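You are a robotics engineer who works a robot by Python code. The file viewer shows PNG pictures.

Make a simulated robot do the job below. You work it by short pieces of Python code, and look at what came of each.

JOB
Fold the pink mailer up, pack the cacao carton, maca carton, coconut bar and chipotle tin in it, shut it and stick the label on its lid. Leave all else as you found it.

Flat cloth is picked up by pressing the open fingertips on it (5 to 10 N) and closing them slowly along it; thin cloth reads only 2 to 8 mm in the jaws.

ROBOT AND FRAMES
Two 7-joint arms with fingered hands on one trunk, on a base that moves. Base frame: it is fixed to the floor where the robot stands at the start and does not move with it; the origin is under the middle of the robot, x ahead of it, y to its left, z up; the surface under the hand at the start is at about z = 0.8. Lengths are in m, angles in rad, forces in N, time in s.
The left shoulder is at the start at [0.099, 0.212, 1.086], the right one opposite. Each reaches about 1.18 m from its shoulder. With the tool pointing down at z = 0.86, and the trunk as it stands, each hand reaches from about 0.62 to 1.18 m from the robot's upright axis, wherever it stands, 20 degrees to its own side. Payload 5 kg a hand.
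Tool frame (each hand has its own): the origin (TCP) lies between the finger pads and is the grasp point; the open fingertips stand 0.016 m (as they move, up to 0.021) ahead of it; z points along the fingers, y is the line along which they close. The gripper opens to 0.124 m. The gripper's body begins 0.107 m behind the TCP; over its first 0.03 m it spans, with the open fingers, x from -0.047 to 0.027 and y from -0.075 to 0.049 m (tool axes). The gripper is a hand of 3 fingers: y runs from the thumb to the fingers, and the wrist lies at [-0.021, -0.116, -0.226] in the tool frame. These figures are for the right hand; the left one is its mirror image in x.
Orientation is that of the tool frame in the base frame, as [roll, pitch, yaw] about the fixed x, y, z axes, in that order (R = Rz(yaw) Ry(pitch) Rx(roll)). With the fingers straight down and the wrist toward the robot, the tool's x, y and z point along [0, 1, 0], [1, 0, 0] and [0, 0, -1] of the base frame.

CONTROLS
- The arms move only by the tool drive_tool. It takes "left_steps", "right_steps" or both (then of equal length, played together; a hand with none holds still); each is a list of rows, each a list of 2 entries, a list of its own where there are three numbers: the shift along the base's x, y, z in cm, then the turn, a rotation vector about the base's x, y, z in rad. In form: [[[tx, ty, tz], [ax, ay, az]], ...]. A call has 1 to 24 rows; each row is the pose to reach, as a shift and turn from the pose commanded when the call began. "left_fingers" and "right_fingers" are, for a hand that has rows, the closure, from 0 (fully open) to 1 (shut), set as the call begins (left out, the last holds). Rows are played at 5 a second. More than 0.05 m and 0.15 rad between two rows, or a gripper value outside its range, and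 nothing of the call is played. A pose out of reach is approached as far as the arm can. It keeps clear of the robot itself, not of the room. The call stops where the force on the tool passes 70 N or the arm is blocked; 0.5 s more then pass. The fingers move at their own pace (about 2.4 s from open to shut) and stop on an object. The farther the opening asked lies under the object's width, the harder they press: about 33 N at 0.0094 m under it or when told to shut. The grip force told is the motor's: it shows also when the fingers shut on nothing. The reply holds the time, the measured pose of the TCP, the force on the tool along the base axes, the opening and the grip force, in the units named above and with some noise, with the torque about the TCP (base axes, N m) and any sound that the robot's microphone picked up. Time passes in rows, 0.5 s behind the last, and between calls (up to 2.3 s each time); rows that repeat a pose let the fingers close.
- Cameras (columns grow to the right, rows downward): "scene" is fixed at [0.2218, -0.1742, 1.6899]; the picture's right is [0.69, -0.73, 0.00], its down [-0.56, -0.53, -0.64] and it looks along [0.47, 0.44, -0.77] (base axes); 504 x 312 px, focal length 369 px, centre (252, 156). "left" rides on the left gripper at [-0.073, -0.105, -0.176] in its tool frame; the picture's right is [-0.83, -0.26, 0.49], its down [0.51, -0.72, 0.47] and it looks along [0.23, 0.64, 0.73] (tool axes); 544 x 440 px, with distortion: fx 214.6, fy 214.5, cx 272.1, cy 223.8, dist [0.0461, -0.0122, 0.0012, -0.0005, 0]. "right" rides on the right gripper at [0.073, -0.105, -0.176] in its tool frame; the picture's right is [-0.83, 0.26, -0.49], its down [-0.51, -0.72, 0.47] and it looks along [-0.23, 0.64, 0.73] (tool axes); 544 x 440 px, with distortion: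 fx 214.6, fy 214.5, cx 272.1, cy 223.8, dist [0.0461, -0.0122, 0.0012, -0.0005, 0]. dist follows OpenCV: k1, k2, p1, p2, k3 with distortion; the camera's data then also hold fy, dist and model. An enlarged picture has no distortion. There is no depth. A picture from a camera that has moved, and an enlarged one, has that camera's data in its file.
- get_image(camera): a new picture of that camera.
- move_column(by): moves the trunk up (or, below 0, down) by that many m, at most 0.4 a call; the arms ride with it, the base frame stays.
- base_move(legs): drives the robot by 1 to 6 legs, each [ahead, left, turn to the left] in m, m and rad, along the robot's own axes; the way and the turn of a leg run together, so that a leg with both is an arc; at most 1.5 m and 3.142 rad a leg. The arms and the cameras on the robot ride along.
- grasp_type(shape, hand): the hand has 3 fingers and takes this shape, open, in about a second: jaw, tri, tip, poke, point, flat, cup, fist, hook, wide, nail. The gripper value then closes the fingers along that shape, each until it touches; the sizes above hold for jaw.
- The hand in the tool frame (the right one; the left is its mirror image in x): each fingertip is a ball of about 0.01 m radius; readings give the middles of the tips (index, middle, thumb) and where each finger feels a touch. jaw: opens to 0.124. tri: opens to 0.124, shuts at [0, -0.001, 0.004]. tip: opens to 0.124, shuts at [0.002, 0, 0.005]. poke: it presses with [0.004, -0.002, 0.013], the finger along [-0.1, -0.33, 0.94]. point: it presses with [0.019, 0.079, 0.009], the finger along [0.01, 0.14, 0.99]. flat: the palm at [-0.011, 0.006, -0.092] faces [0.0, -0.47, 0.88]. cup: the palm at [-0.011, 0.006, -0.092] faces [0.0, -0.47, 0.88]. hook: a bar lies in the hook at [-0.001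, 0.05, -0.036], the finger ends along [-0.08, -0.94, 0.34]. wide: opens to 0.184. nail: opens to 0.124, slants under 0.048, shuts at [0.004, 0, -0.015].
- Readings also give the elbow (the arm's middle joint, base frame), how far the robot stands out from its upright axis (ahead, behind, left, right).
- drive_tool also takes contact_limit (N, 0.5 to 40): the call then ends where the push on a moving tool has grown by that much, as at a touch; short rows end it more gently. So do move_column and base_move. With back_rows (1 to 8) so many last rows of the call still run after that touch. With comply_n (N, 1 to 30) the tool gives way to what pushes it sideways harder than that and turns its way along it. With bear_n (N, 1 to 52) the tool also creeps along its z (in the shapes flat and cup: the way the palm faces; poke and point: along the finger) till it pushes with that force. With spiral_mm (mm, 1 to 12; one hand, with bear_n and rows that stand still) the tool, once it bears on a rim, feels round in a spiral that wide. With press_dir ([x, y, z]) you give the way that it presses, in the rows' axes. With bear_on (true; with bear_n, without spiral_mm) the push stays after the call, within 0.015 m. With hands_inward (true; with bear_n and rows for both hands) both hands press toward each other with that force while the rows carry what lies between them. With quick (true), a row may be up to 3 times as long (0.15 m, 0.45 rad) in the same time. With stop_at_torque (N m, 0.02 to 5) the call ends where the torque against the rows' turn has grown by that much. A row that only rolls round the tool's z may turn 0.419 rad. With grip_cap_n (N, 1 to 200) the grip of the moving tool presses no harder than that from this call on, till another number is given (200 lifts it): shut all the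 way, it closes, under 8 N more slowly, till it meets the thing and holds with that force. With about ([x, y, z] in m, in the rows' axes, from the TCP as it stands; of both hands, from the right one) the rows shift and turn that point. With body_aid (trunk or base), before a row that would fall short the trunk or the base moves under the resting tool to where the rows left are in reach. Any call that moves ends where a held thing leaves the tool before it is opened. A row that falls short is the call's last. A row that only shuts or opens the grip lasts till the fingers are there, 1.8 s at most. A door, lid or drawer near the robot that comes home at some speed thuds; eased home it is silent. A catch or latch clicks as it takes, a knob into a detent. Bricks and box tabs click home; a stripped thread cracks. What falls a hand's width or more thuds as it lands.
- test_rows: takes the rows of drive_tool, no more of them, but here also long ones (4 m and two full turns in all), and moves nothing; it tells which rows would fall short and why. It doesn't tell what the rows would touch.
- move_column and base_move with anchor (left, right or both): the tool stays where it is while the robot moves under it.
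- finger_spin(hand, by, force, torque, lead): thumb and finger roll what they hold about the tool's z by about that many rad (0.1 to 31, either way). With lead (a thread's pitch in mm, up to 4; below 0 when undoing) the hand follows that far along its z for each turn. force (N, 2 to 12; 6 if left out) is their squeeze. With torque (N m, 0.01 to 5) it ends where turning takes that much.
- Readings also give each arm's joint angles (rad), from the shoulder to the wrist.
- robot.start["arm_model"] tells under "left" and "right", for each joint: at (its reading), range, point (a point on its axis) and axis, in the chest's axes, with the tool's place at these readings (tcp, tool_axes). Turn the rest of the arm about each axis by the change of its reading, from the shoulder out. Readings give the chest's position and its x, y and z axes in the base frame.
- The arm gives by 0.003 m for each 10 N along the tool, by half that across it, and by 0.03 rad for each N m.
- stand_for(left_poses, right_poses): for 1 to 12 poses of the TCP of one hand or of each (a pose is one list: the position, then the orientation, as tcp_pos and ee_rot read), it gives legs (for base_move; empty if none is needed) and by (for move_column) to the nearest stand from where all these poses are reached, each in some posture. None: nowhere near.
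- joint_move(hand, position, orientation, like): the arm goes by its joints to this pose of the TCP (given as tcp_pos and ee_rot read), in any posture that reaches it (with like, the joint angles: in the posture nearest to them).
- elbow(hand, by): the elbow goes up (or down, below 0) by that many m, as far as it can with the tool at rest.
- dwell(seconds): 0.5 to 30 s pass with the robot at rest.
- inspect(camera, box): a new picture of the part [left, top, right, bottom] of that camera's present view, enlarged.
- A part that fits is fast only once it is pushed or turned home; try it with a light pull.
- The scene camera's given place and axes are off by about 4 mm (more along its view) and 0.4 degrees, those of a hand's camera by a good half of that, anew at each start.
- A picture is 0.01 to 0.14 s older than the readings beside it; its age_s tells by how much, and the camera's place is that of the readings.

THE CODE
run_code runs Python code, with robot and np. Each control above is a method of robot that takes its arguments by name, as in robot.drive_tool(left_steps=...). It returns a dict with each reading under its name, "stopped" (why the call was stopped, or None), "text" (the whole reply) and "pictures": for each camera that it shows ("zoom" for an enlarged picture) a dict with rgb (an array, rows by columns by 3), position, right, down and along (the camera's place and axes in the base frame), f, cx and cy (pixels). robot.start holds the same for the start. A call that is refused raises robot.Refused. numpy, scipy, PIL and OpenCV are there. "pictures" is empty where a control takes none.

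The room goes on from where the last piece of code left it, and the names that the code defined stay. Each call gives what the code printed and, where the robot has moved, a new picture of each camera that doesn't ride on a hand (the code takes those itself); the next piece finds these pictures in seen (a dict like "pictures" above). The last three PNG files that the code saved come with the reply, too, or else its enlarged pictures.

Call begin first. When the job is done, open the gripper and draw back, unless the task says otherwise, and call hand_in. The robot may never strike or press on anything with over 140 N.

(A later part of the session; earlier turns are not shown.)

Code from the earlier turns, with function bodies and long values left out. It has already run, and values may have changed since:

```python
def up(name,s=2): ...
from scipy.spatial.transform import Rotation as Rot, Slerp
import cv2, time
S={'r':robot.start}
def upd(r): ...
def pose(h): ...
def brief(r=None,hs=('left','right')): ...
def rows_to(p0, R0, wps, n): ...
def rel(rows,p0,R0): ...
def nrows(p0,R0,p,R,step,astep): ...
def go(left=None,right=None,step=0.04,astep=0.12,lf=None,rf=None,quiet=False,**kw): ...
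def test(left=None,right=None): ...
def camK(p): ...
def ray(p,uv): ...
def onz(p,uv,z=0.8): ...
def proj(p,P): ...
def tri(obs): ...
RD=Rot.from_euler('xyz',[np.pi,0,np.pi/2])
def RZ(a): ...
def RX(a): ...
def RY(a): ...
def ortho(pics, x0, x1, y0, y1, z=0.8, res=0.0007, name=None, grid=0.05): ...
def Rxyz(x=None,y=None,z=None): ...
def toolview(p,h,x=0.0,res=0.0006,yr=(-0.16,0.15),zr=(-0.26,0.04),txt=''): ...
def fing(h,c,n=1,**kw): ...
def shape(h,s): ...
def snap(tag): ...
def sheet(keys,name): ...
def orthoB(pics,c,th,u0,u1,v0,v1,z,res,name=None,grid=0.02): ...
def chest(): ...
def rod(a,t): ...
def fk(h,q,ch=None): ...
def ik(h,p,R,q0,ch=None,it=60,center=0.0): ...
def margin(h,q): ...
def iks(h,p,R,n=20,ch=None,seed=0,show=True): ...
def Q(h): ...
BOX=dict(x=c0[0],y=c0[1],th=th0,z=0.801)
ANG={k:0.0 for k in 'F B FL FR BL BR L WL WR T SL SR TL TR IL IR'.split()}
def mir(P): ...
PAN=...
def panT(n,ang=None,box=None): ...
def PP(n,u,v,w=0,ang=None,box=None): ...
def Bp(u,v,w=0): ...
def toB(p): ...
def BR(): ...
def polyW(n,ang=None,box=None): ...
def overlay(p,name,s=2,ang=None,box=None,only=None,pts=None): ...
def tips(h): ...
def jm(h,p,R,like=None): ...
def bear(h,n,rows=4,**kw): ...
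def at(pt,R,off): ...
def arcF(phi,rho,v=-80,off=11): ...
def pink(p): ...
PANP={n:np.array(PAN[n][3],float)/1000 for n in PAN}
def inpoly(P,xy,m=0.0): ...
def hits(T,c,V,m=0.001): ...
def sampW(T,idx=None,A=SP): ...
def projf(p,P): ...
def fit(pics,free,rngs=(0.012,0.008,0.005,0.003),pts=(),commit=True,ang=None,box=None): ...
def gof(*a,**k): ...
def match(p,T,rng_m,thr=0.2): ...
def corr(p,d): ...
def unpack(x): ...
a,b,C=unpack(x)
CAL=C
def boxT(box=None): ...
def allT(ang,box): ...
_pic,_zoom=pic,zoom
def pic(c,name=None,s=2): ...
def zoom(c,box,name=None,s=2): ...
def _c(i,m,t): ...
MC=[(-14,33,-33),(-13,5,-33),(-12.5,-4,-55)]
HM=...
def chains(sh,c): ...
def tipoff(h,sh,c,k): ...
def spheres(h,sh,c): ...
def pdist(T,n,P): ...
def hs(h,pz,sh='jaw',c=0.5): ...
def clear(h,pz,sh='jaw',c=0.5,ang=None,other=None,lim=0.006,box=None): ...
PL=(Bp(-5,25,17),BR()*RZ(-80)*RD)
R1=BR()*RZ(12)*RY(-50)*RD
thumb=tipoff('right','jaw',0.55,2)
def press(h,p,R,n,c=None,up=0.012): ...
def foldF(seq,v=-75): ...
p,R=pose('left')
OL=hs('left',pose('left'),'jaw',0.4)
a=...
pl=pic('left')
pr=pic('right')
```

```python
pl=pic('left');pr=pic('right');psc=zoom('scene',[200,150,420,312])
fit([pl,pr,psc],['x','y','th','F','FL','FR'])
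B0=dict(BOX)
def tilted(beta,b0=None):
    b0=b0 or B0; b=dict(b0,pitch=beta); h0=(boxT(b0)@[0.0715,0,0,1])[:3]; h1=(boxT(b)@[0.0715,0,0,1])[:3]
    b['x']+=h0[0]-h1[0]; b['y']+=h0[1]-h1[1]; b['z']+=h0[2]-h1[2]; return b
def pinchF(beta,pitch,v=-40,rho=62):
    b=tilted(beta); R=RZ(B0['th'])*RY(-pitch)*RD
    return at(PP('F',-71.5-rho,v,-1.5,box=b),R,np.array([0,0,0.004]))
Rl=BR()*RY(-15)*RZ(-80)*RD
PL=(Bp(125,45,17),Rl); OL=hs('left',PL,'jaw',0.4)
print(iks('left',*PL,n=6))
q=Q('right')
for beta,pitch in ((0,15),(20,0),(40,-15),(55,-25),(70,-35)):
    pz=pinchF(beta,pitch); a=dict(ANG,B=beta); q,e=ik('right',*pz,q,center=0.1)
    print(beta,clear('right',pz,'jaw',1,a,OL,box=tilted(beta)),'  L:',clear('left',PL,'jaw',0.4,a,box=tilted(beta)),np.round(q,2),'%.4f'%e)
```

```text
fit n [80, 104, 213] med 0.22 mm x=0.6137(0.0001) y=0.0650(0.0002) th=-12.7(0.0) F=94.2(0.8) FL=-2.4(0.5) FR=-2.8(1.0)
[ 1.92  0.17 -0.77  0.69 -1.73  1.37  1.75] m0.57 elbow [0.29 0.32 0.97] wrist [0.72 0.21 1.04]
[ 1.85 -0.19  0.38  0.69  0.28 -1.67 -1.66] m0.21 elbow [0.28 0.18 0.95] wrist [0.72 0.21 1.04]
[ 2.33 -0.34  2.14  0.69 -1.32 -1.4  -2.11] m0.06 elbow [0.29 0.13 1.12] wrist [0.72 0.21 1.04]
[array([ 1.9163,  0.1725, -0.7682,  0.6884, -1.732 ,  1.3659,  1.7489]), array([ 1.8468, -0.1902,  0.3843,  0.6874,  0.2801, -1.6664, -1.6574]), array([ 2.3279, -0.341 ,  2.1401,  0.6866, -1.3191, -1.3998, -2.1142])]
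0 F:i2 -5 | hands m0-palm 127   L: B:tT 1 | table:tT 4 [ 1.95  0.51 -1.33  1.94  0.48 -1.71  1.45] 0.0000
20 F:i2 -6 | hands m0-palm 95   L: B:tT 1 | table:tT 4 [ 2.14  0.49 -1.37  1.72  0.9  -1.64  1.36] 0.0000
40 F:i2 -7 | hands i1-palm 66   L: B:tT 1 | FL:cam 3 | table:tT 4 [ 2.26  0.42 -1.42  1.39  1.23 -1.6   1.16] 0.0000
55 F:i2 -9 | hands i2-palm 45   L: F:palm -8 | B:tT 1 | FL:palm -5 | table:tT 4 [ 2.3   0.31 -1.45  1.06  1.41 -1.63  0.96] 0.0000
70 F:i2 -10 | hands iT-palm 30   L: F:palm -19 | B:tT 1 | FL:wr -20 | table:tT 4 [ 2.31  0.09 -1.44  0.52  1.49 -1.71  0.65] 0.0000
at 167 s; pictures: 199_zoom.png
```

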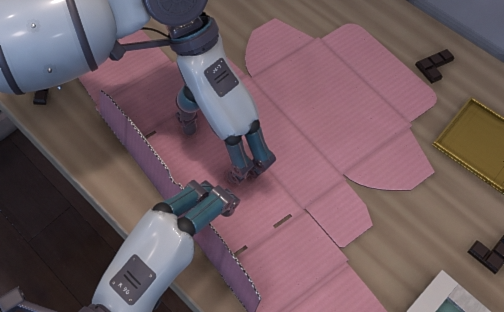

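```python
cp,cR=chest(); ch=(cp+[0.12,0,0],cR)
for tilt,yaw,side in ((20,-90,0),(25,-90,20),(15,-100,25)):
  Rl=BR()*RY(tilt)*RX(-side)*RZ(yaw)*RD
  PL=at(Bp(128,60,13),Rl,np.array([0,0,0.004])); OL=hs('left',PL,'jaw',0.95)
  print(tilt,yaw,side,toB(PL[0]+Rl.apply([0.021,-0.116,-0.226]))); iks('left',*PL,n=6,ch=ch)
  q=Q('right')
  for beta,pitch in ((0,10),(40,-20),(55,-32),(70,-45)):
    pz=pinchF(beta,pitch,rho=64); a=dict(ANG,B=beta,F=92); q,e=ik('right',*pz,q,ch=ch,center=0.1)
    print(beta,clear('right',pz,'jaw',1,a,OL,box=tilted(beta)),'  L:',clear('left',PL,'jaw',0.95,a,box=tilted(beta),lim=0.02),np.round(q,2),'%.4f'%e)
```

```text
20 -90 0 [225.9086 175.4229 220.9073]
0 F:tT -2 | hands m0-i0 180   L: B:mT -3 | L:mT -1 | table:mT -1 [ 2.04  0.56 -1.42  2.19  0.66 -1.86  1.66] 0.0000
40 F:i2 -3 | hands i0-palm 111   L: B:mT -3 | L:mT -1 | table:mT -1 [ 2.29  0.54 -1.44  1.7   1.37 -1.67  1.36] 0.0000
55 F:i2 -4 | hands i0-palm 81   L: B:mT -3 | L:mT -1 | table:mT -1 [ 2.34  0.47 -1.52  1.42  1.6  -1.67  1.17] 0.0000
70 F:i2 -4 | hands i0-palm 55   L: B:mT -3 | L:mT -1 | table:mT -1 [ 2.35  0.35 -1.57  1.06  1.78 -1.76  0.95] 0.0000
25 -90 20 [221.1399 246.7353 163.296 ]
0 F:tT -2 | hands iT-iT 186   L: B:tT -1 | BL:t2 17 | L:mT 1 | WL:t2 20 | table:tT 1 [ 2.04  0.56 -1.42  2.19  0.66 -1.86  1.66] 0.0000
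40 F:i2 -3 | hands i0-palm 137   L: B:tT -1 | BL:t2 17 | L:mT 1 | WL:t2 20 | table:tT 1 [ 2.29  0.54 -1.44  1.7   1.37 -1.67  1.36] 0.0000
55 F:i2 -4 | hands i0-palm 109   L: B:tT -1 | BL:t2 17 | L:mT 1 | WL:t2 20 | table:tT 1 [ 2.34  0.47 -1.52  1.42  1.6  -1.67  1.17] 0.0000
70 F:i2 -4 | hands i0-palm 87   L: B:tT -1 | BL:t2 17 | L:mT 1 | WL:t2 20 | table:tT 1 [ 2.35  0.35 -1.57  1.06  1.78 -1.76  0.95] 0.0000
15 -100 25 [208.8831 256.4495 157.9121]
0 F:tT -2 | hands iT-i2 184   L: B:tT -3 | BL:t2 15 | L:mT 6 | WL:t2 17 | table:tT -0 [ 2.04  0.56 -1.42  2.19  0.66 -1.86  1.66] 0.0000
40 F:i2 -3 | hands i0-palm 126   L: B:tT -3 | BL:t2 15 | L:mT 6 | WL:t2 17 | table:tT -0 [ 2.29  0.54 -1.44  1.7   1.37 -1.67  1.36] 0.0000
55 F:i2 -4 | hands i0-palm 105   L: B:tT -3 | BL:t2 15 | L:mT 6 | WL:t2 17 | table:tT -0 [ 2.34  0.47 -1.52  1.42  1.6  -1.67  1.17] 0.0000
70 F:i2 -4 | hands i0-m0 89   L: B:tT -3 | BL:t2 15 | L:mT 6 | WL:t2 17 | table:tT -0 [ 2.35  0.35 -1.57  1.06  1.78 -1.76  0.95] 0.0000
at 167 s; pictures: none, as the robot has not moved
```

```python
for dx in (0.12,0.2):
 ch=(cp+[dx,0,0],cR); print('====',dx)
 for tilt,yaw,side in ((0,-90,35),(0,-80,35),(10,-90,30),(0,-100,35)):
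  Rl=BR()*RY(tilt)*RZ(yaw)*RY(-side)*RD
  PL=at(Bp(116,45,12),Rl,tipoff('left','jaw',0.95,2)); OL=hs('left',PL,'jaw',0.95)
  print(tilt,yaw,side,toB(PL[0]+Rl.apply([0.021,-0.116,-0.226]))); iks('left',*PL,n=6,ch=ch)
  for beta,pitch in ((55,-32),(70,-45)):
    pz=pinchF(beta,pitch,v=-30,rho=64); a=dict(ANG,B=beta,F=92)
    print('   ',beta,clear('right',pz,'jaw',1,a,OL,box=tilted(beta)),'  L:',clear('left',PL,'jaw',0.95,a,box=tilted(beta),lim=0.02))
 print(ik('right',*pinchF(0,10,rho=64),Q('right'),ch=ch,center=0.1))
```

```text
==== 0.12
0 -90 35 [136.8955 259.7708 140.3898]
[ 1.75  0.31 -0.74  0.84 -1.1   1.56  1.73] m0.45 elbow [0.38 0.39 0.9 ] wrist [0.81 0.29 0.94]
[ 2.29 -0.29  2.25  0.84 -1.11 -1.98 -2.2 ] m0.03 elbow [0.42 0.15 1.1 ] wrist [0.81 0.29 0.94]
    55 F:i2 -4 | hands i1-palm 76   L: B:tT 1 | IL:cam 15 | table:tT 4
    70 F:i2 -4 | hands i1-m0 65   L: F:palm 20 | B:tT 1 | SL:cam 15 | TL:cam 9 | IL:cam -13 | table:tT 4
0 -80 35 [ 99.2835 260.1364 140.3898]
[ 1.63  0.35 -0.61  1.05 -1.23  1.41  1.89] m0.60 elbow [0.35 0.41 0.86] wrist [0.77 0.3  0.94]
[ 2.33 -0.37  2.21  1.05 -1.   -1.92 -2.21] m0.03 elbow [0.4  0.12 1.12] wrist [0.77 0.3  0.94]
    55 F:i2 -4 | hands i1-palm 73   L: B:tT 1 | L:mT 18 | SL:cam 2 | TL:cam -3 | IL:cam -9 | table:tT 4
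    70 F:i2 -4 | hands i2-i0 64   L: F:palm 19 | B:tT 1 | FL:wr 19 | L:mT 18 | SL:cam 5 | TL:cam 1 | IL:cam -5 | table:tT 4
10 -90 30 [162.0383 247.7636 152.7638]
[ 1.83  0.26 -0.8   0.71 -1.13  1.64  1.84] m0.36 elbow [0.39 0.36 0.93] wrist [0.83 0.27 0.96]
[ 2.24 -0.28  2.15  0.7  -1.1  -1.98 -1.97] m0.03 elbow [0.42 0.16 1.08] wrist [0.83 0.27 0.96]
    55 F:i2 -4 | hands i0-palm 74   L: B:tT 1 | L:mT 15 | table:tT 4
    70 F:i2 -4 | hands i1-palm 60   L: B:tT 1 | L:mT 15 | IL:cam 15 | table:tT 4
0 -100 35 [173.8726 252.8794 140.3898]
[ 1.87  0.22 -0.86  0.57 -1.02  1.75  1.55] m0.25 elbow [0.4  0.34 0.95] wrist [0.84 0.27 0.94]
[ 2.26 -0.16  2.46  0.57 -1.38 -1.98 -2.17] m0.03 elbow [0.42 0.21 1.08] wrist [0.84 0.27 0.94]
    55 F:i2 -4 | hands i1-i0 78   L: B:tT 1 | table:tT 4
    70 F:i2 -4 | hands i1-m0 62   L: B:tT 1 | IL:cam 17 | table:tT 4
(array([ 2.0358,  0.5599, -1.4206,  2.1931,  0.6645, -1.8562,  1.6579]), np.float64(3.983971572356254e-05))
==== 0.2
0 -90 35 [136.8955 259.7708 140.3898]
[ 1.59  0.45 -0.71  1.24 -1.09  1.45  1.89] m0.56 elbow [0.4  0.45 0.85] wrist [0.81 0.29 0.94]
[ 2.47 -0.37  2.45  1.24 -1.35 -1.96 -2.47] m0.03 elbow [0.47 0.11 1.18] wrist [0.81 0.29 0.94]
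[-0.94  2.54  1.25  1.24 -0.11  1.11  1.38] m0.03 elbow [0.44 0.51 1.07] wrist [0.81 0.29 0.94]
    55 F:i2 -4 | hands i1-palm 76   L: B:tT 1 | IL:cam 15 | table:tT 4
    70 F:i2 -4 | hands i1-m0 65   L: F:palm 20 | B:tT 1 | SL:cam 15 | TL:cam 9 | IL:cam -13 | table:tT 4
0 -80 35 [ 99.2835 260.1364 140.3898]
[ 1.48  0.46 -0.58  1.38 -1.24  1.33  2.04] m0.68 elbow [0.38 0.46 0.81] wrist [0.77 0.3  0.94]
[ 1.37  0.21 -0.2   1.38  1.57 -1.62 -1.05] m0.39 elbow [0.37 0.36 0.76] wrist [0.77 0.3  0.94]
[-0.79  2.51  1.    1.39  0.17  0.89  1.25] m0.05 elbow [0.43 0.52 1.12] wrist [0.77 0.3  0.94]
    55 F:i2 -4 | hands i1-palm 73   L: B:tT 1 | L:mT 18 | SL:cam 2 | TL:cam -3 | IL:cam -9 | table:tT 4
    70 F:i2 -4 | hands i2-i0 64   L: F:palm 19 | B:tT 1 | FL:wr 19 | L:mT 18 | SL:cam 5 | TL:cam 1 | IL:cam -5 | table:tT 4
10 -90 30 [162.0383 247.7636 152.7638]
[ 1.67  0.43 -0.81  1.16 -1.08  1.51  2.03] m0.50 elbow [0.42 0.44 0.88] wrist [0.83 0.27 0.96]
[ 2.46 -0.37  2.43  1.16 -1.41 -1.94 -2.26] m0.03 elbow [0.48 0.11 1.17] wrist [0.83 0.27 0.96]
    55 F:i2 -4 | hands i0-palm 74   L: B:tT 1 | L:mT 15 | table:tT 4
    70 F:i2 -4 | hands i1-palm 60   L: B:tT 1 | L:mT 15 | IL:cam 15 | table:tT 4
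0 -100 35 [173.8726 252.8794 140.3898]
[ 1.7   0.42 -0.85  1.09 -0.96  1.59  1.75] m0.42 elbow [0.43 0.43 0.89] wrist [0.84 0.27 0.94]
    55 F:i2 -4 | hands i1-i0 78   L: B:tT 1 | table:tT 4
    70 F:i2 -4 | hands i1-m0 62   L: B:tT 1 | IL:cam 17 | table:tT 4
(array([ 2.2787,  0.5517, -1.671 ,  2.3678,  0.8266, -1.8398,  1.9631]), np.float64(4.011439372326713e-05))
at 167 s; pictures: none, as the robot has not moved
```

```python
def armsph(h,q,ch=None):
    p,R,pts,ax=fk(h,q,ch); P=[];Rr=[];N=[]
    for a,b,r0,r1,n in ((pts[5],pts[5]+(pts[4]-pts[5])*0.25,0.045,0.05,'fa0'),(pts[5]+(pts[4]-pts[5])*0.35,pts[5]+(pts[4]-pts[5])*0.7,0.065,0.065,'fa'),(pts[5]+(pts[4]-pts[5])*0.7,pts[4],0.05,0.045,'fa2'),(pts[4],pts[3],0.045,0.065,'elb'),(pts[3],pts[2],0.06,0.06,'ua')):
        for f in np.linspace(0,1,8): P.append(a+(b-a)*f);Rr.append(r0+(r1-r0)*f);N.append(n)
    return np.array(P),np.array(Rr),np.array(N)
def cat(a,b): return tuple(np.concatenate([x,y]) for x,y in zip(a,b))
def clearS(Sp,ang=None,other=None,lim=0.006,box=None):
    P,Rr,N=Sp; T=allT(ang or ANG,box or BOX); out=[]
    for n in PAN:
        d=pdist(T,n,P)-Rr; i=d.argmin()
        if d[i]<lim: out.append('%s:%s %.0f'%(n,N[i],d[i]*1000))
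    on=(P[:,0]>0.472+0.061*P[:,1]-Rr); d=np.where(on,P[:,2]-0.8-Rr,1); i=d.argmin()
    if d[i]<lim: out.append('table:%s %.0f'%(N[i],d[i]*1000))
    if other is not None:
        P2,R2,N2=other; d=np.linalg.norm(P[:,None]-P2[None],axis=2)-Rr[:,None]-R2[None]; i,j=np.unravel_index(d.argmin(),d.shape)
        out.append('hands %s-%s %.0f'%(N[i],N2[j],d[i,j]*1000))
    return ' | '.join(out)
def full(h,pz,sh,c,q=None,ch=None):
    q,e=ik(h,pz[0],pz[1],Q(h) if q is None else q,ch=ch,center=0.0)
    if e>0.002: print('   !! ik',h,'%.3f'%e)
    return cat(hs(h,pz,sh,c),armsph(h,q,ch)),q
print(Q('left'))
ch=(cp+[0.13,0,0],cR)
for tilt,yaw in ((0,-85),(8,-85),(5,-95)):
    Rl=BR()*RY(tilt)*RZ(yaw)*RD
    PL=(Bp(118,55,17),Rl); OL,ql=full('left',PL,'jaw',0.5,[2.3,0.4,-1.6,1.0,2.0,-1.2,-1.1],ch)
    print(tilt,yaw,np.round(ql,2),fk('left',ql,ch)[2][3])
    q=Q('right')
    for beta,pitch in ((0,10),(45,-22),(55,-32),(62,-38)):
        pz=pinchF(beta,pitch,v=-45,rho=64); a=dict(ANG,B=beta,F=92); OR,q=full('right',pz,'jaw',1,q,ch)
        print('   ',beta,clearS(OR,a,OL,box=tilted(beta),lim=0.02),'  L:',clearS(OL,a,box=tilted(beta),lim=0.025),np.round(q,2))
```

```text
[ 1.955  0.353 -1.114  0.986  1.737 -1.426 -1.096]
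0 -85 [ 2.15  0.46 -1.56  1.1   2.13 -1.25 -1.17] [0.4033 0.4401 1.0604]
    0 F:tT -2 | hands m0-palm 144   L: B:iT 1 | BL:tT 5 | L:mT 7 | table:iT 4 [ 1.83  0.53 -1.21  2.22  0.53 -1.98  1.51]
    45 F:i2 -4 | hands i1-palm 72   L: B:iT 1 | FL:cam 20 | BL:tT 5 | L:mT 7 | table:iT 4 [ 1.98  0.45 -1.01  1.68  1.13 -1.98  1.24]
    55 F:i2 -4 | hands i1-palm 58   L: B:iT 1 | FL:cam 14 | BL:tT 5 | L:mT 7 | table:iT 4 [ 2.04  0.41 -1.04  1.47  1.27 -1.98  1.15]
    62 F:i2 -4 | hands i1-palm 50   L: F:palm 9 | B:iT 1 | FL:palm 11 | BL:tT 5 | L:mT 7 | table:iT 4 [ 2.08  0.38 -1.08  1.31  1.35 -1.98  1.08]
8 -85 [ 2.16  0.37 -1.57  0.93  2.18 -1.39 -1.17] [0.4165 0.4028 1.0603]
    0 F:tT -2 | hands m0-i0 155   L: B:mT -1 | BL:tT 5 | L:mT 6 | table:mT 2 [ 1.83  0.53 -1.21  2.22  0.53 -1.98  1.51]
    45 F:i2 -4 | hands i0-palm 80   L: B:mT -1 | BL:tT 5 | L:mT 6 | table:mT 2 [ 1.98  0.45 -1.01  1.68  1.13 -1.98  1.24]
    55 F:i2 -4 | hands i1-palm 64   L: B:mT -1 | FL:cam 23 | BL:tT 5 | L:mT 6 | table:mT 2 [ 2.04  0.41 -1.04  1.47  1.27 -1.98  1.15]
    62 F:i2 -4 | hands i1-palm 55   L: B:mT -1 | FL:cam 20 | BL:tT 5 | L:mT 6 | table:mT 2 [ 2.08  0.38 -1.08  1.31  1.35 -1.98  1.08]
5 -95 [ 2.15  0.34 -1.56  0.89  2.19 -1.47 -1.35] [0.4201 0.39   1.0584]
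    0 F:tT -2 | hands m0-i0 145   L: B:mT 0 | BL:tT 5 | L:mT 12 | WL:tT 22 | table:mT 3 [ 1.83  0.53 -1.21  2.22  0.53 -1.98  1.51]
    45 F:i2 -4 | hands i1-palm 74   L: B:mT 0 | BL:tT 5 | L:mT 12 | WL:tT 22 | table:mT 3 [ 1.98  0.45 -1.01  1.68  1.13 -1.98  1.24]
    55 F:i2 -4 | hands i1-palm 60   L: B:mT 0 | BL:tT 5 | L:mT 12 | WL:tT 22 | table:mT 3 [ 2.04  0.41 -1.04  1.47  1.27 -1.98  1.15]
    62 F:i2 -4 | hands i1-palm 52   L: B:mT 0 | FL:cam 18 | BL:tT 5 | L:mT 12 | WL:tT 22 | table:mT 3 [ 2.08  0.38 -1.08  1.31  1.35 -1.98  1.08]
at 167 s; pictures: none, as the robot has not moved
```

```python
p,R=pose('left')
gof(left=(p+[0,0,0.02],R),quiet=True)
Rp=BR()*RY(-10)*RD
go(left=(Bp(40,60,130),BR()*RZ(-85)*RD),right=(Bp(-130,-70,150),Rp),rf=0.6,lf=0.5)
go(left=(Bp(0,60,150),BR()*RZ(-85)*RD),right=(Bp(-160,-70,170),Rp),quiet=True)
r=upd(robot.base_move(legs=[[0.12,0,0]])); print(r['robot x, y, heading'],r['stopped'])
r=upd(robot.elbow(hand='left',by=0.08)); print(Q('left'),r['left_elbow'])
r=upd(robot.elbow(hand='right',by=0.06)); print(Q('right'),r['right_elbow'])
Rl=BR()*RY(2)*RZ(-90)*RD
go(left=(Bp(116,45,100),Rl),right=(Bp(-74,-45,140),Rp))
press('left',Bp(116,45,17),Rl,14)
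print(Q('left'),S['r']['left_elbow'],Q('right'))
pl=pic('left');pr=pic('right');psc=zoom('scene',[200,150,420,312])
fit([pl,pr,psc],['x','y','th','F'])
overlay(pl,'l.png');overlay(pr,'r.png')
```

```text
t 170.7 stopped: None
  left [0.6645, 0.1135, 0.9325] [3.137, -0.004, -0.137] F [-0.7, 1.0, -0.5] w 0.0614 g 0.1
  right [0.4702, 0.0251, 0.9539] [2.965, -0.004, 1.352] F [0.6, -0.1, 0.7] w 0.0491 g 0.1
   * left joints allow a turn about the tool's z of: [0.349, -3.665]
   * right joints allow a turn about the tool's z of: [1.396, -4.363]
[-0.1466, 0.052, 0.002] None
[ 2.3    0.454 -1.536  1.014  2.187 -1.412 -1.148] [0.3918, 0.4399, 1.1275]
[ 2.222  0.569 -1.374  2.129  0.86  -1.854  1.604] [0.3746, -0.3892, 1.0968]
t 177.0 stopped: None
  left [0.7359, 0.0846, 0.903] [-3.14, 0.038, -0.219] F [-0.6, -0.5, 0.1] w 0.0617 g 0.0
  right [0.5307, 0.0362, 0.9446] [2.965, 0.001, 1.344] F [0.0, -0.7, -0.9] w 0.0491 g 0.1
   * left joints allow a turn about the tool's z of: [0.873, -4.014]
   * right joints allow a turn about the tool's z of: [1.222, -4.538]
t 180.7 stopped: None
  left [0.7364, 0.0816, 0.8189] [3.135, 0.028, -0.218] F [0.0, -0.4, 13.3] w 0.0615 g 0.1
   * left_mean force: [0.38, -0.88, 9.89]
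   * left_still pressing with: 14
   * left_touch: [-, [0.0212, 0.0381, 0.0158], [-0.0051, -0.0477, 0.0157]]
   * right_mean force: [0.02, -0.15, -0.17]
   * left joints allow a turn about the tool's z of: [0.873, -2.618]
[ 2.155  0.384 -1.564  0.984  2.166 -1.339 -1.265] [0.4076, 0.4083, 1.0588] [ 2.3    0.578 -1.513  2.206  0.897 -1.812  1.74 ]
fit n [137, 189, 185] med 0.24 mm x=0.6139(0.0001) y=0.0655(0.0001) th=-12.8(0.0) F=94.0(0.1)
at 181 s; pictures: scene, l.png, r.png
```

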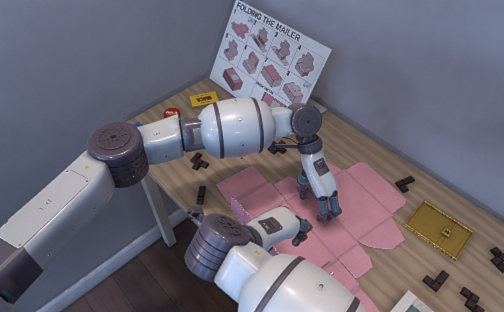

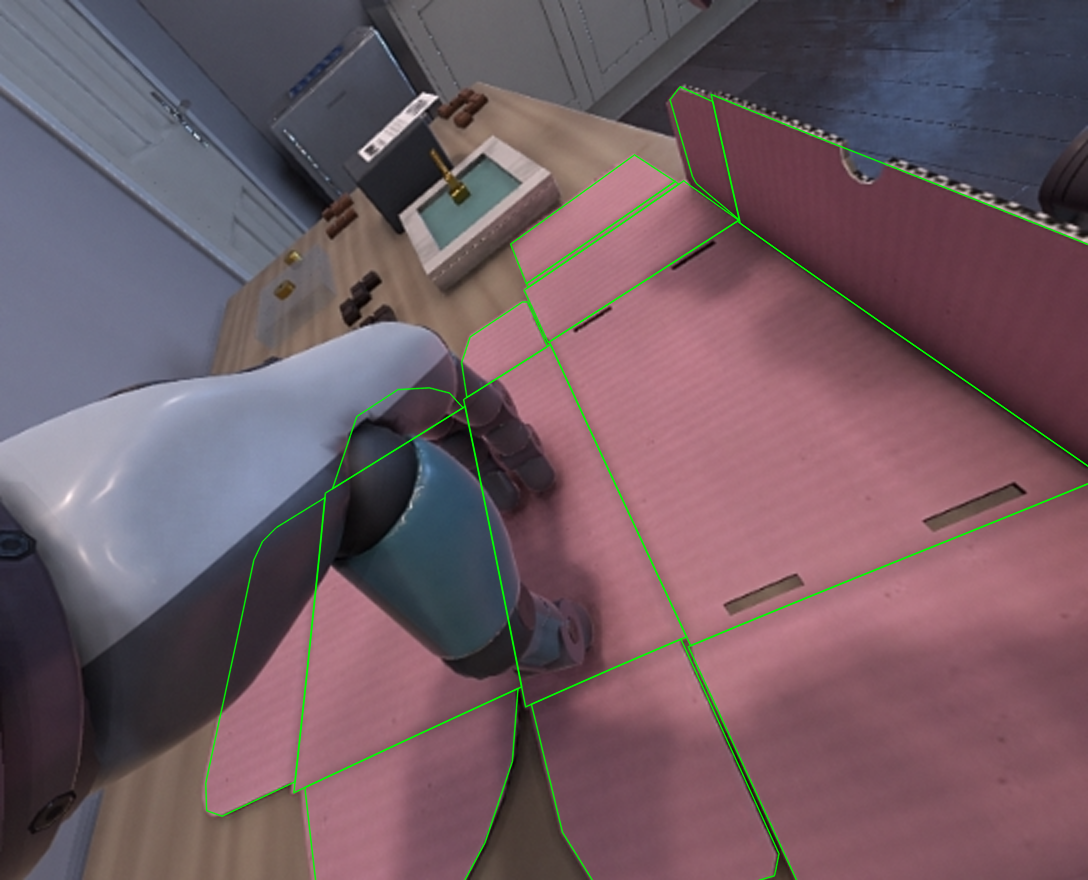

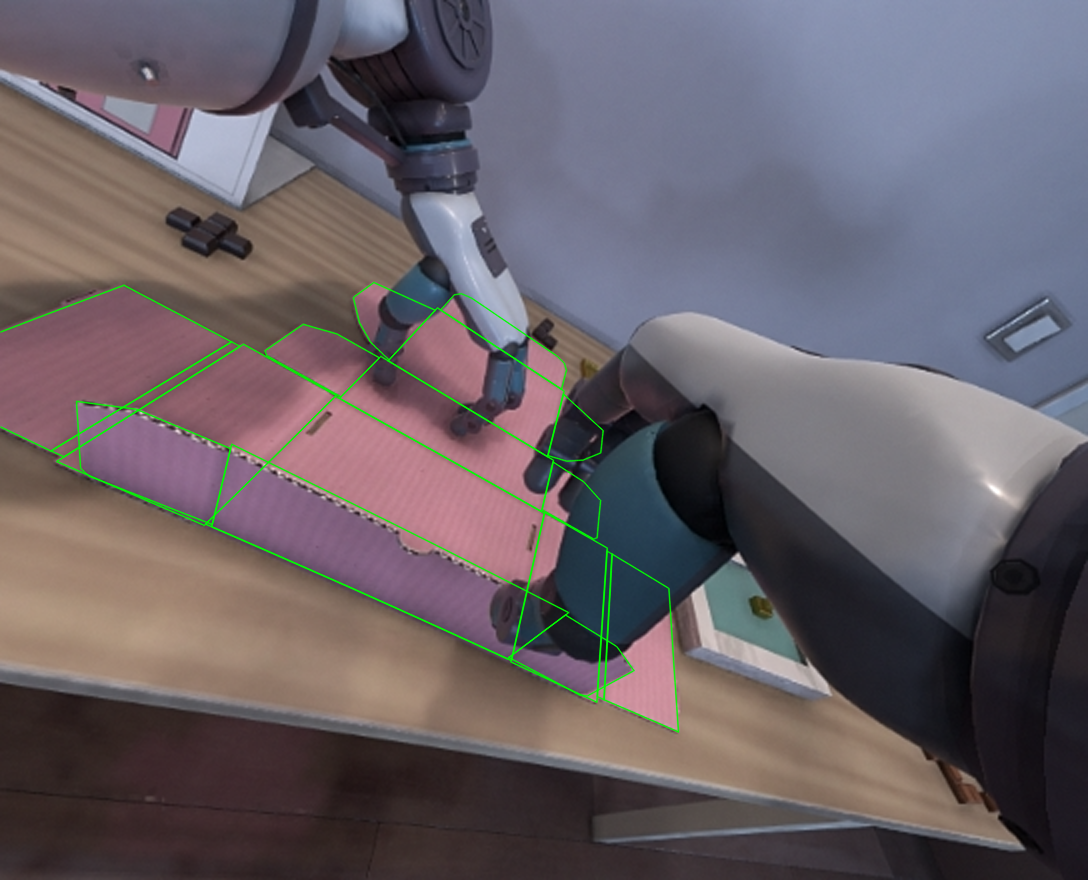

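```python
B0=dict(BOX)
go(right=pinchF(0,6,v=-45,rho=63),step=0.015,contact_limit=3)
r=fing('right',1.0,grip_cap_n=12); r=fing('right',1.0); brief(r,['right'])
def tiltto(seq):
    for beta in seq:
        r=go(right=pinchF(beta,6-beta*0.72,v=-45,rho=63),step=0.008,astep=0.04,quiet=True)
        print(beta,r['stopped'],r['right_wrist_force'],r['right_wrist_torque'],r['right_grip_width'],r['left_wrist_force'],[l for l in r['text'].split('\n') if 'reach' in l])
        if r['stopped'] or np.linalg.norm(r['right_wrist_force'])>10: break
tiltto((10,20,30,40))
pl=pic('left');psc=zoom('scene',[200,120,420,312]); a=dict(ANG,B=40)
overlay(pl,'l.png',ang=a,box=tilted(40));overlay(psc,'s.png',ang=a,box=tilted(40))
```

```text
t 184.9 stopped: None
  right [0.5355, 0.0344, 0.8681] [3.038, 0.003, 1.345] F [0.5, -0.7, -0.2] w 0.0491 g 0.0
   * left_still pressing with: 14
   * left_touch: [-, [0.0209, 0.0382, 0.0153], [-0.0051, -0.0467, 0.0144]]
   * right joints allow a turn about the tool's z of: [1.222, -4.538]
t 187.9 stopped: None
  right [0.5357, 0.0346, 0.8679] [3.038, 0.004, 1.345] F [-0.5, -1.4, -0.3] w 0.0008 g 12.4
   * left_mean force: [0.36, 2.53, 13.85]
   * left_still pressing with: 14
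   * left_touch: [-, [0.0204, 0.0386, 0.0161], [-0.0046, -0.0475, 0.0159]]
   * right_mean force: [-0.41, -0.91, 0.45]
   * right_touch: [[0.0093, 0.0012, 0.0039], [-0.0157, 0.0016, 0.0031], [0.0002, -0.0019, 0.0044]]
   * right joints allow a turn about the tool's z of: [1.222, -4.538]
10 None [-1.0, -2.8, -1.7] [-0.02, 0.06, -0.03] 0.0008 [1.0, 1.9, 13.1] []
20 None [-2.0, -2.6, -0.8] [-0.03, 0.06, -0.03] 0.0008 [-0.1, 2.5, 15.0] []
30 None [-1.9, 2.5, -1.4] [0.02, 0.04, 0.01] 0.0008 [1.0, 1.5, 13.6] []
40 None [-2.8, -1.3, -1.0] [0.02, 0.09, -0.02] 0.0009 [-0.2, 1.6, 13.8] []
at 193 s; pictures: scene, l.png, s.png
```

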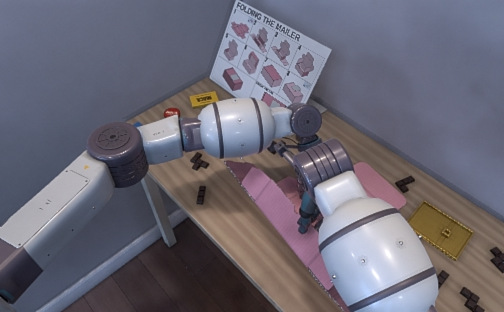

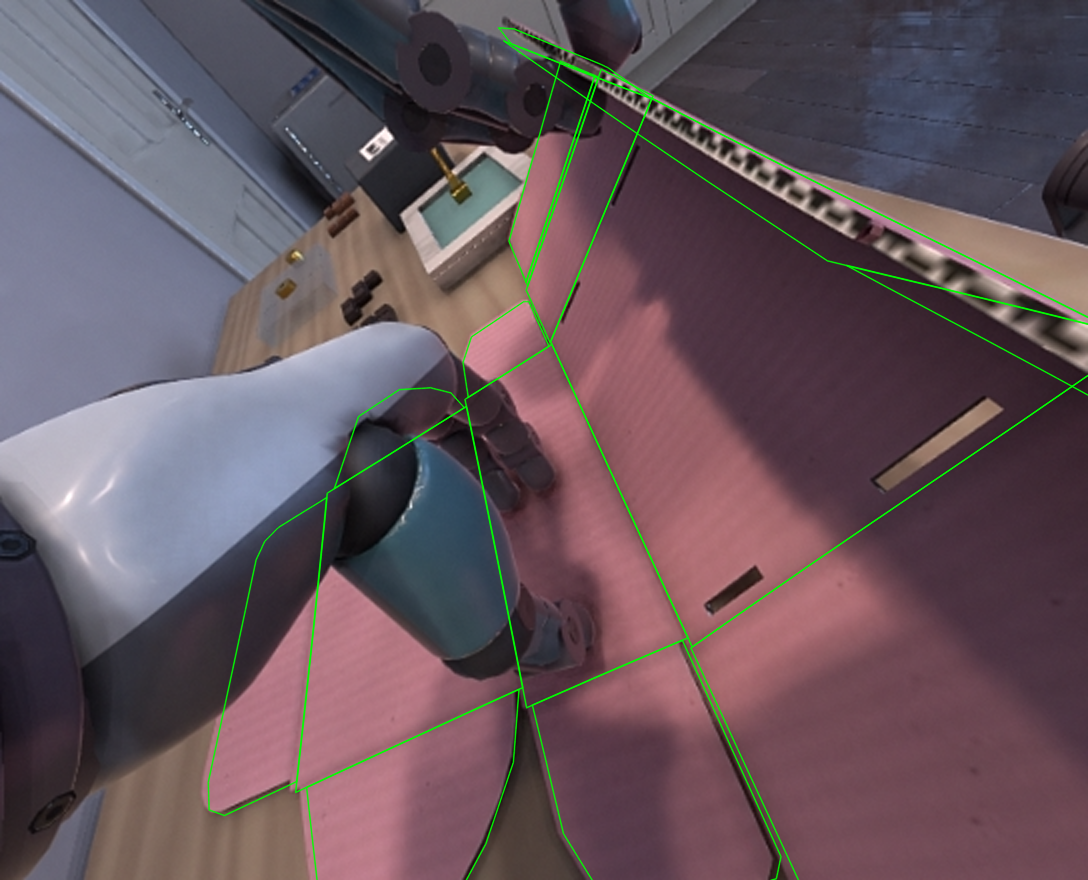

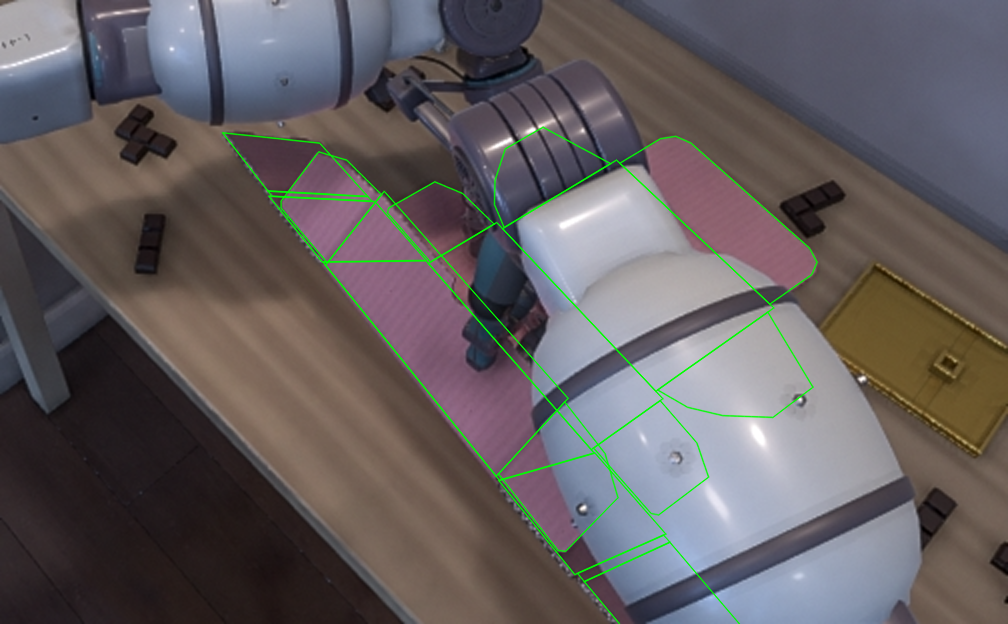

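```python
def cur(h,c,sh=None): return cat(hs(h,pose(h),sh or S['r'][h+'_shape'],c),armsph(h,Q(h)))
OL=cur('left',0.5); q=Q('right')
for beta in (50,56,62,66):
    pz=pinchF(beta,6-beta*0.72,v=-45,rho=63); a=dict(ANG,B=beta); OR,q=full('right',pz,'jaw',1,q)
    print('   ',beta,clearS(OR,a,OL,box=tilted(beta),lim=0.02),'  L:',clearS(OL,a,box=tilted(beta),lim=0.025),np.round(q,2))
tiltto((48,55,60))
pl=pic('left');a=dict(ANG,B=60);overlay(pl,'l.png',ang=a,box=tilted(60))
tiltto((50,40,32))
```

```text
50 F:i2 -6 | hands i1-palm 55   L: B:mT 0 | FL:cam 18 | BL:tT 13 | L:mT 11 | table:mT 3 [ 2.25  0.49 -1.38  1.5   1.48 -1.75  1.22]
    56 F:i2 -6 | hands i1-palm 48   L: B:mT 0 | FL:cam 15 | BL:tT 13 | L:mT 11 | table:mT 3 [ 2.25  0.46 -1.37  1.39  1.53 -1.78  1.15]
    62 F:i2 -7 | hands i1-palm 41   L: F:palm 12 | B:mT 0 | FL:palm 16 | BL:tT 13 | L:mT 11 | table:mT 3 [ 2.25  0.42 -1.37  1.26  1.57 -1.81  1.08]
    66 F:i2 -7 | hands i2-palm 37   L: F:palm 1 | B:mT 0 | FL:palm 5 | BL:tT 13 | L:mT 11 | table:mT 3 [ 2.25  0.39 -1.37  1.18  1.59 -1.83  1.03]
48 None [-2.3, -1.3, 0.0] [-0.03, 0.06, -0.03] 0.0001 [-1.2, -0.3, 14.2] []
55 None [-3.3, -0.7, 0.7] [-0.02, 0.13, -0.02] 0.0001 [-0.3, 1.0, 14.2] []
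60 None [-2.4, -0.3, 1.2] [0.01, 0.15, -0.04] 0.0001 [0.7, 0.1, 14.4] []
50 None [-3.1, -4.5, 1.1] [0.0, 0.13, -0.02] 0.0001 [-0.7, 1.9, 14.9] []
40 None [-1.1, -1.9, 0.1] [0.01, 0.1, 0.0] 0.0001 [-1.2, 2.0, 14.9] []
32 None [-1.0, -3.1, 0.7] [0.01, 0.05, -0.01] 0.0001 [0.6, 2.0, 14.3] []
at 200 s; pictures: scene, l.png
```

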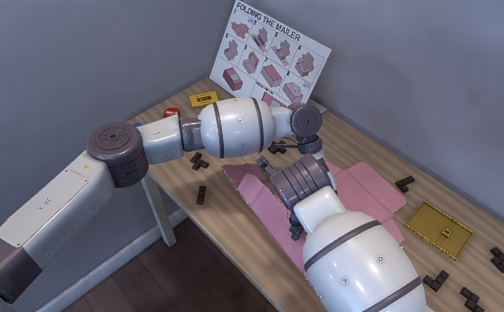

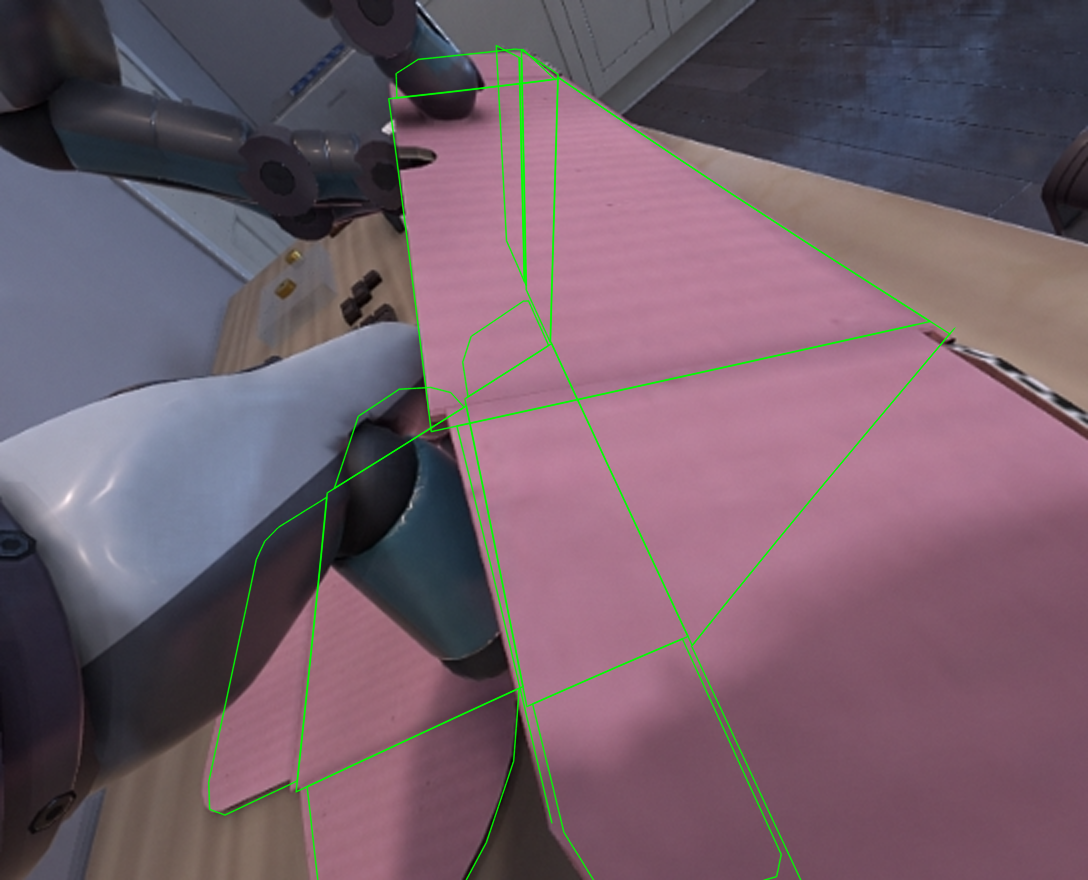

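```python
p,R=pose('left')
gof(left=(p+[0,0,0.02],R),quiet=True)
go(left=[(Bp(130,90,90),R),(Bp(100,230,170),R),(Bp(-10,260,170),BR()*RZ(-65)*RD)])
tiltto((24,16,8,1))
pl=pic('left');psc=zoom('scene',[200,120,420,312]); ANG['B']=25
fit([pl,psc],['x','y','th','F','B','L'],rngs=(0.03,0.015,0.008,0.004))
overlay(pl,'l.png');overlay(psc,'s.png')
```

```text
t 203.4 stopped: None
  left [0.6628, 0.3228, 0.9747] [-3.138, -0.005, 0.211] F [0.1, 0.0, 0.2] w 0.0624 g 0.1
   * right_touch: [[0.0094, 0.0007, 0.0044], [-0.0151, 0.0013, 0.0036], [0.0005, -0.002, 0.0051]]
   * left joints allow a turn about the tool's z of: [2.094, -3.84]
24 None [0.2, 0.1, -0.7] [0.0, -0.02, 0.03] 0.0001 [-0.3, -0.1, 0.2] []
16 None [-0.4, 0.0, 0.5] [-0.03, 0.07, 0.02] 0.0001 [-0.4, -0.7, 0.6] []
8 None [0.0, 0.2, 0.4] [0.01, 0.01, -0.03] 0.0001 [-0.2, 0.8, 0.1] []
1 None [-0.4, 0.0, -1.1] [-0.05, -0.02, -0.01] 0.0001 [0.0, 0.3, -0.3] []
fit n [176, 223] med 0.36 mm x=0.6178(0.0001) y=0.0671(0.0001) th=-12.9(0.0) F=86.8(1.1) B=26.6(0.3) L=-3.5(0.5)
at 208 s; pictures: scene, l.png, s.png
```

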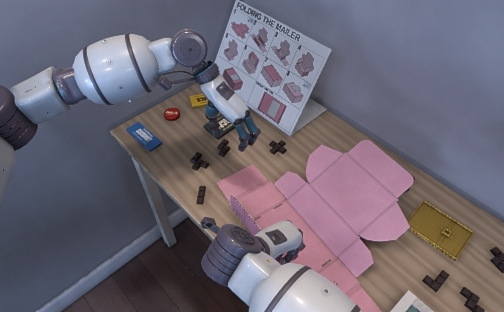

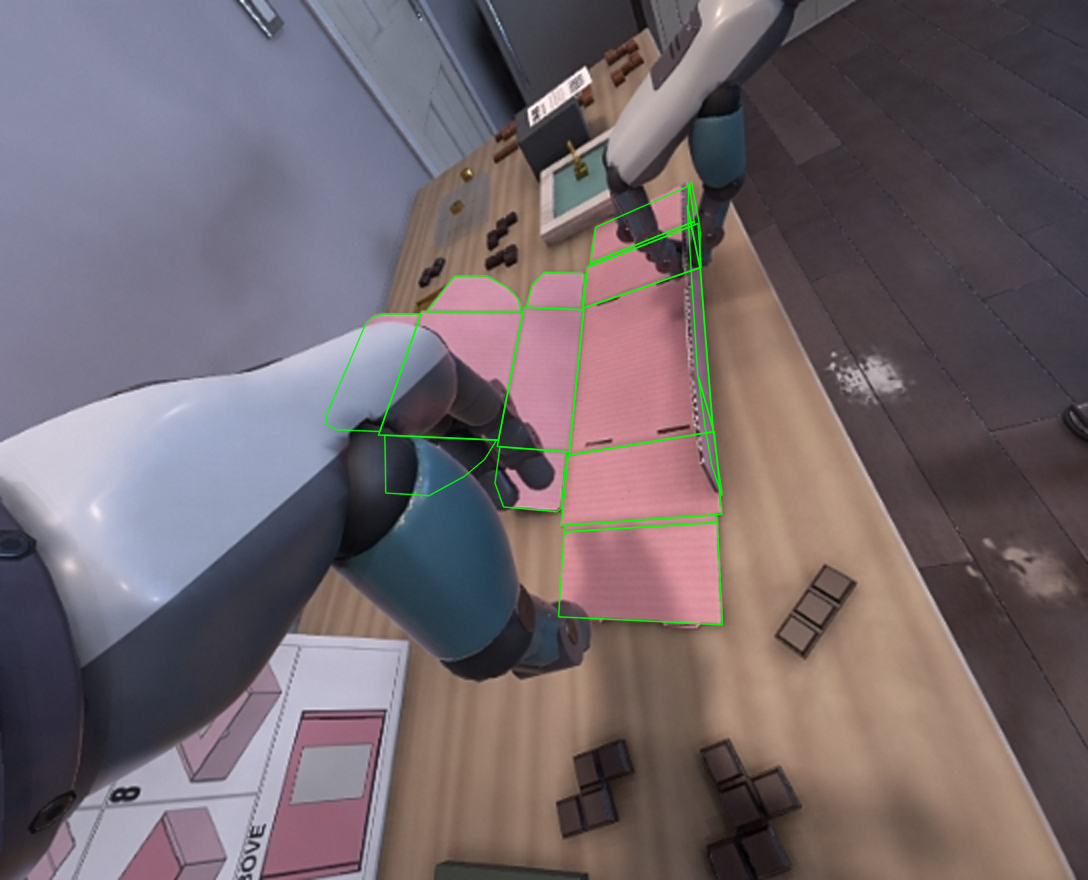

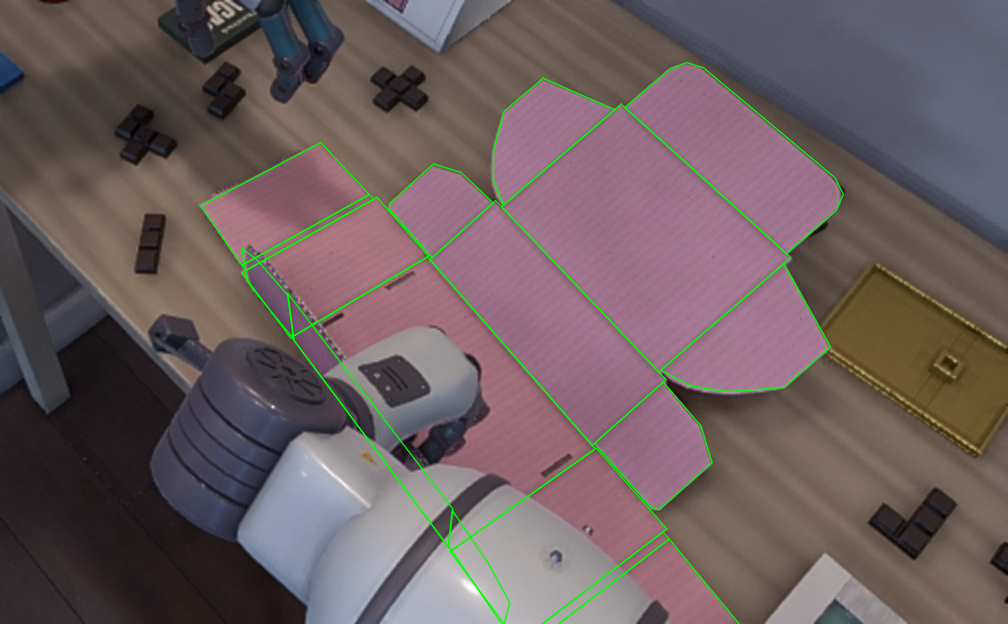

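```python
def Rflat(h,yaw,slope,roll):
    # fingers along box yaw, slope below horizontal, roll>0: thumb up
    sg=1 if h=='right' else -1
    return BR()*RZ(yaw)*RY(slope)*RX(sg*roll)*RY(-37.7)*RD
ANG['F']=92
fm=lambda h: tipoff(h,'flat',0,1)
for yaw,slope,roll,u,v in ((-90,20,50,-22,20),(-90,20,60,-30,20),(-95,20,45,-22,30),(-90,18,70,-35,20)):
    R=Rflat('left',yaw,slope,roll); PL=at(Bp(u,v,11),R,fm('left'))
    print(yaw,slope,roll,u,v); qs=iks('left',*PL,n=6)
    if qs:
        OL,q=full('left',PL,'flat',0,qs[0])
        for B in (27,125,138): print('    ',B,clearS(OL,dict(ANG,B=B,L=3),lim=0.012))
print(Q('left'))
```

```text
-90 20 50 -22 20
[-0.7   2.46  0.81  1.39 -0.08  1.25  2.08] m0.11 elbow [0.33 0.54 1.14] wrist [0.68 0.38 0.92]
[ 2.5  -0.29  2.44  1.38 -1.79 -1.92 -1.9 ] m0.09 elbow [0.4  0.15 1.18] wrist [0.68 0.38 0.92]
     27 floor:mT 0 | F:t1 -8 | FL:t0 -7 | table:mT 3
     125 floor:mT 0 | F:t1 -8 | FL:t0 -7 | table:mT 3
     138 floor:mT 0 | F:t1 -8 | FL:t0 -7 | L:i0 10 | WL:palm -6 | table:mT 3
-90 20 60 -30 20
[ 1.68  0.77 -1.06  1.41 -0.85  1.56  2.79] m0.21 elbow [0.27 0.57 0.91] wrist [0.67 0.38 0.92]
[-0.68  2.46  0.78  1.41 -0.04  1.28  2.22] m0.11 elbow [0.33 0.55 1.15] wrist [0.67 0.38 0.92]
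[ 2.51 -0.28  2.47  1.41 -1.83 -1.94 -1.75] m0.06 elbow [0.4  0.15 1.19] wrist [0.67 0.38 0.92]
     27 floor:mT 0 | F:t1 -2 | FL:t0 -2 | table:mT 3
     125 floor:mT 0 | F:t1 -2 | FL:t0 -2 | table:mT 3
     138 floor:mT 0 | F:t1 -2 | FL:t0 -2 | L:i0 11 | WL:palm -6 | table:mT 3
-95 20 45 -22 30
[-0.74  2.49  0.86  1.29 -0.14  1.36  1.98] m0.08 elbow [0.34 0.53 1.13] wrist [0.71 0.38 0.93]
[ 2.46 -0.27  2.42  1.28 -1.83 -1.95 -1.99] m0.06 elbow [0.41 0.16 1.17] wrist [0.71 0.38 0.93]
     27 floor:mT 0 | F:t2 -10 | FL:t1 -10 | table:mT 3
     125 floor:mT 0 | F:t2 -10 | FL:t1 -10 | table:mT 3
     138 floor:mT 0 | F:t2 -10 | FL:t1 -10 | BL:palm 7 | L:m0 12 | WL:palm -9 | table:mT 3
-90 18 70 -35 20
[-0.68  2.46  0.74  1.41  0.05  1.33  2.33] m0.11 elbow [0.33 0.54 1.15] wrist [0.67 0.39 0.91]
[ 2.52 -0.24  2.52  1.41 -1.86 -1.98 -1.59] m0.03 elbow [0.41 0.17 1.19] wrist [0.67 0.39 0.91]
     27 floor:mT 0 | F:t1 1 | FL:t0 -1 | table:mT 3
     125 floor:mT 0 | F:t1 1 | FL:t0 -1 | table:mT 3
     138 floor:mT 0 | F:t1 1 | FL:t0 -1 | L:tT 9 | WL:palm -2 | table:mT 3
[ 2.367  0.925 -1.555  1.435  2.131 -1.297 -0.874]
at 208 s; pictures: none, as the robot has not moved
```

```python
from scipy.optimize import minimize, differential_evolution
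def mind(P,Rr,Ts,names=None):
    m=np.inf
    for T in Ts:
        for n in (names or PAN): m=min(m,(pdist(T,n,P)-Rr).min())
    return m
def search_holder(h,sh,c,k,Ts,bounds,Rf,seed=0,it=25):
    P0,R0,N0=spheres(h,sh,c); off=tipoff(h,sh,c,k); keep=np.linalg.norm(P0-off,axis=1)>0.015
    names=[n for n in PAN if n not in ('T','WR','FR','BR','SR','TR','IR','TL','IL','SL','floor')]
    def f(x):
        R=Rf(*x[2:]); p,_=at(Bp(x[0],x[1],11),R,off); P=R.apply(P0)+p
        fl=(P[keep,2]-R0[keep]-0.802).min()
        return -min(mind(P,R0,Ts,names),fl*3+0.006)+0.00004*abs(x[1]-10)
    s=differential_evolution(f,bounds,seed=seed,maxiter=it,popsize=10,polish=False)
    return s.x,-s.fun
Ts=[allT(dict(ANG,B=138,L=2),BOX)]
t0=time.time()
print('flat',search_holder('left','flat',0,1,Ts,[(-50,10),(0,70),(-110,-70),(8,40),(-20,80)],lambda y,s,r:Rflat('left',y,s,r)))
Rg=lambda y,p,r: BR()*RZ(y)*RY(-p)*RD*Rot.from_rotvec(np.radians(r)*np.array([0,0.6,0.8]))
print('point',search_holder('left','point',0,0,Ts,[(-50,10),(0,70),(-110,-70),(0,45),(-90,90)],Rg))
print('jaw1',search_holder('left','jaw',1,2,Ts,[(-50,10),(0,70),(-110,-70),(20,60),(-60,60)],Rg))
print(time.time()-t0)
```

```text
flat (array([ -4.2795,  65.5788, -91.4739,   8.8662,  56.4121]), np.float64(0.008885273906823168))
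point (array([-23.8746,  63.6638, -88.9333,  24.6156, -89.4465]), np.float64(-0.0020720235493184463))
jaw1 (array([-19.2041,  35.2536, -87.9653,  48.8785, -37.5249]), np.float64(-0.009661554307563294))
15.570128202438354
at 208 s; pictures: none, as the robot has not moved
```

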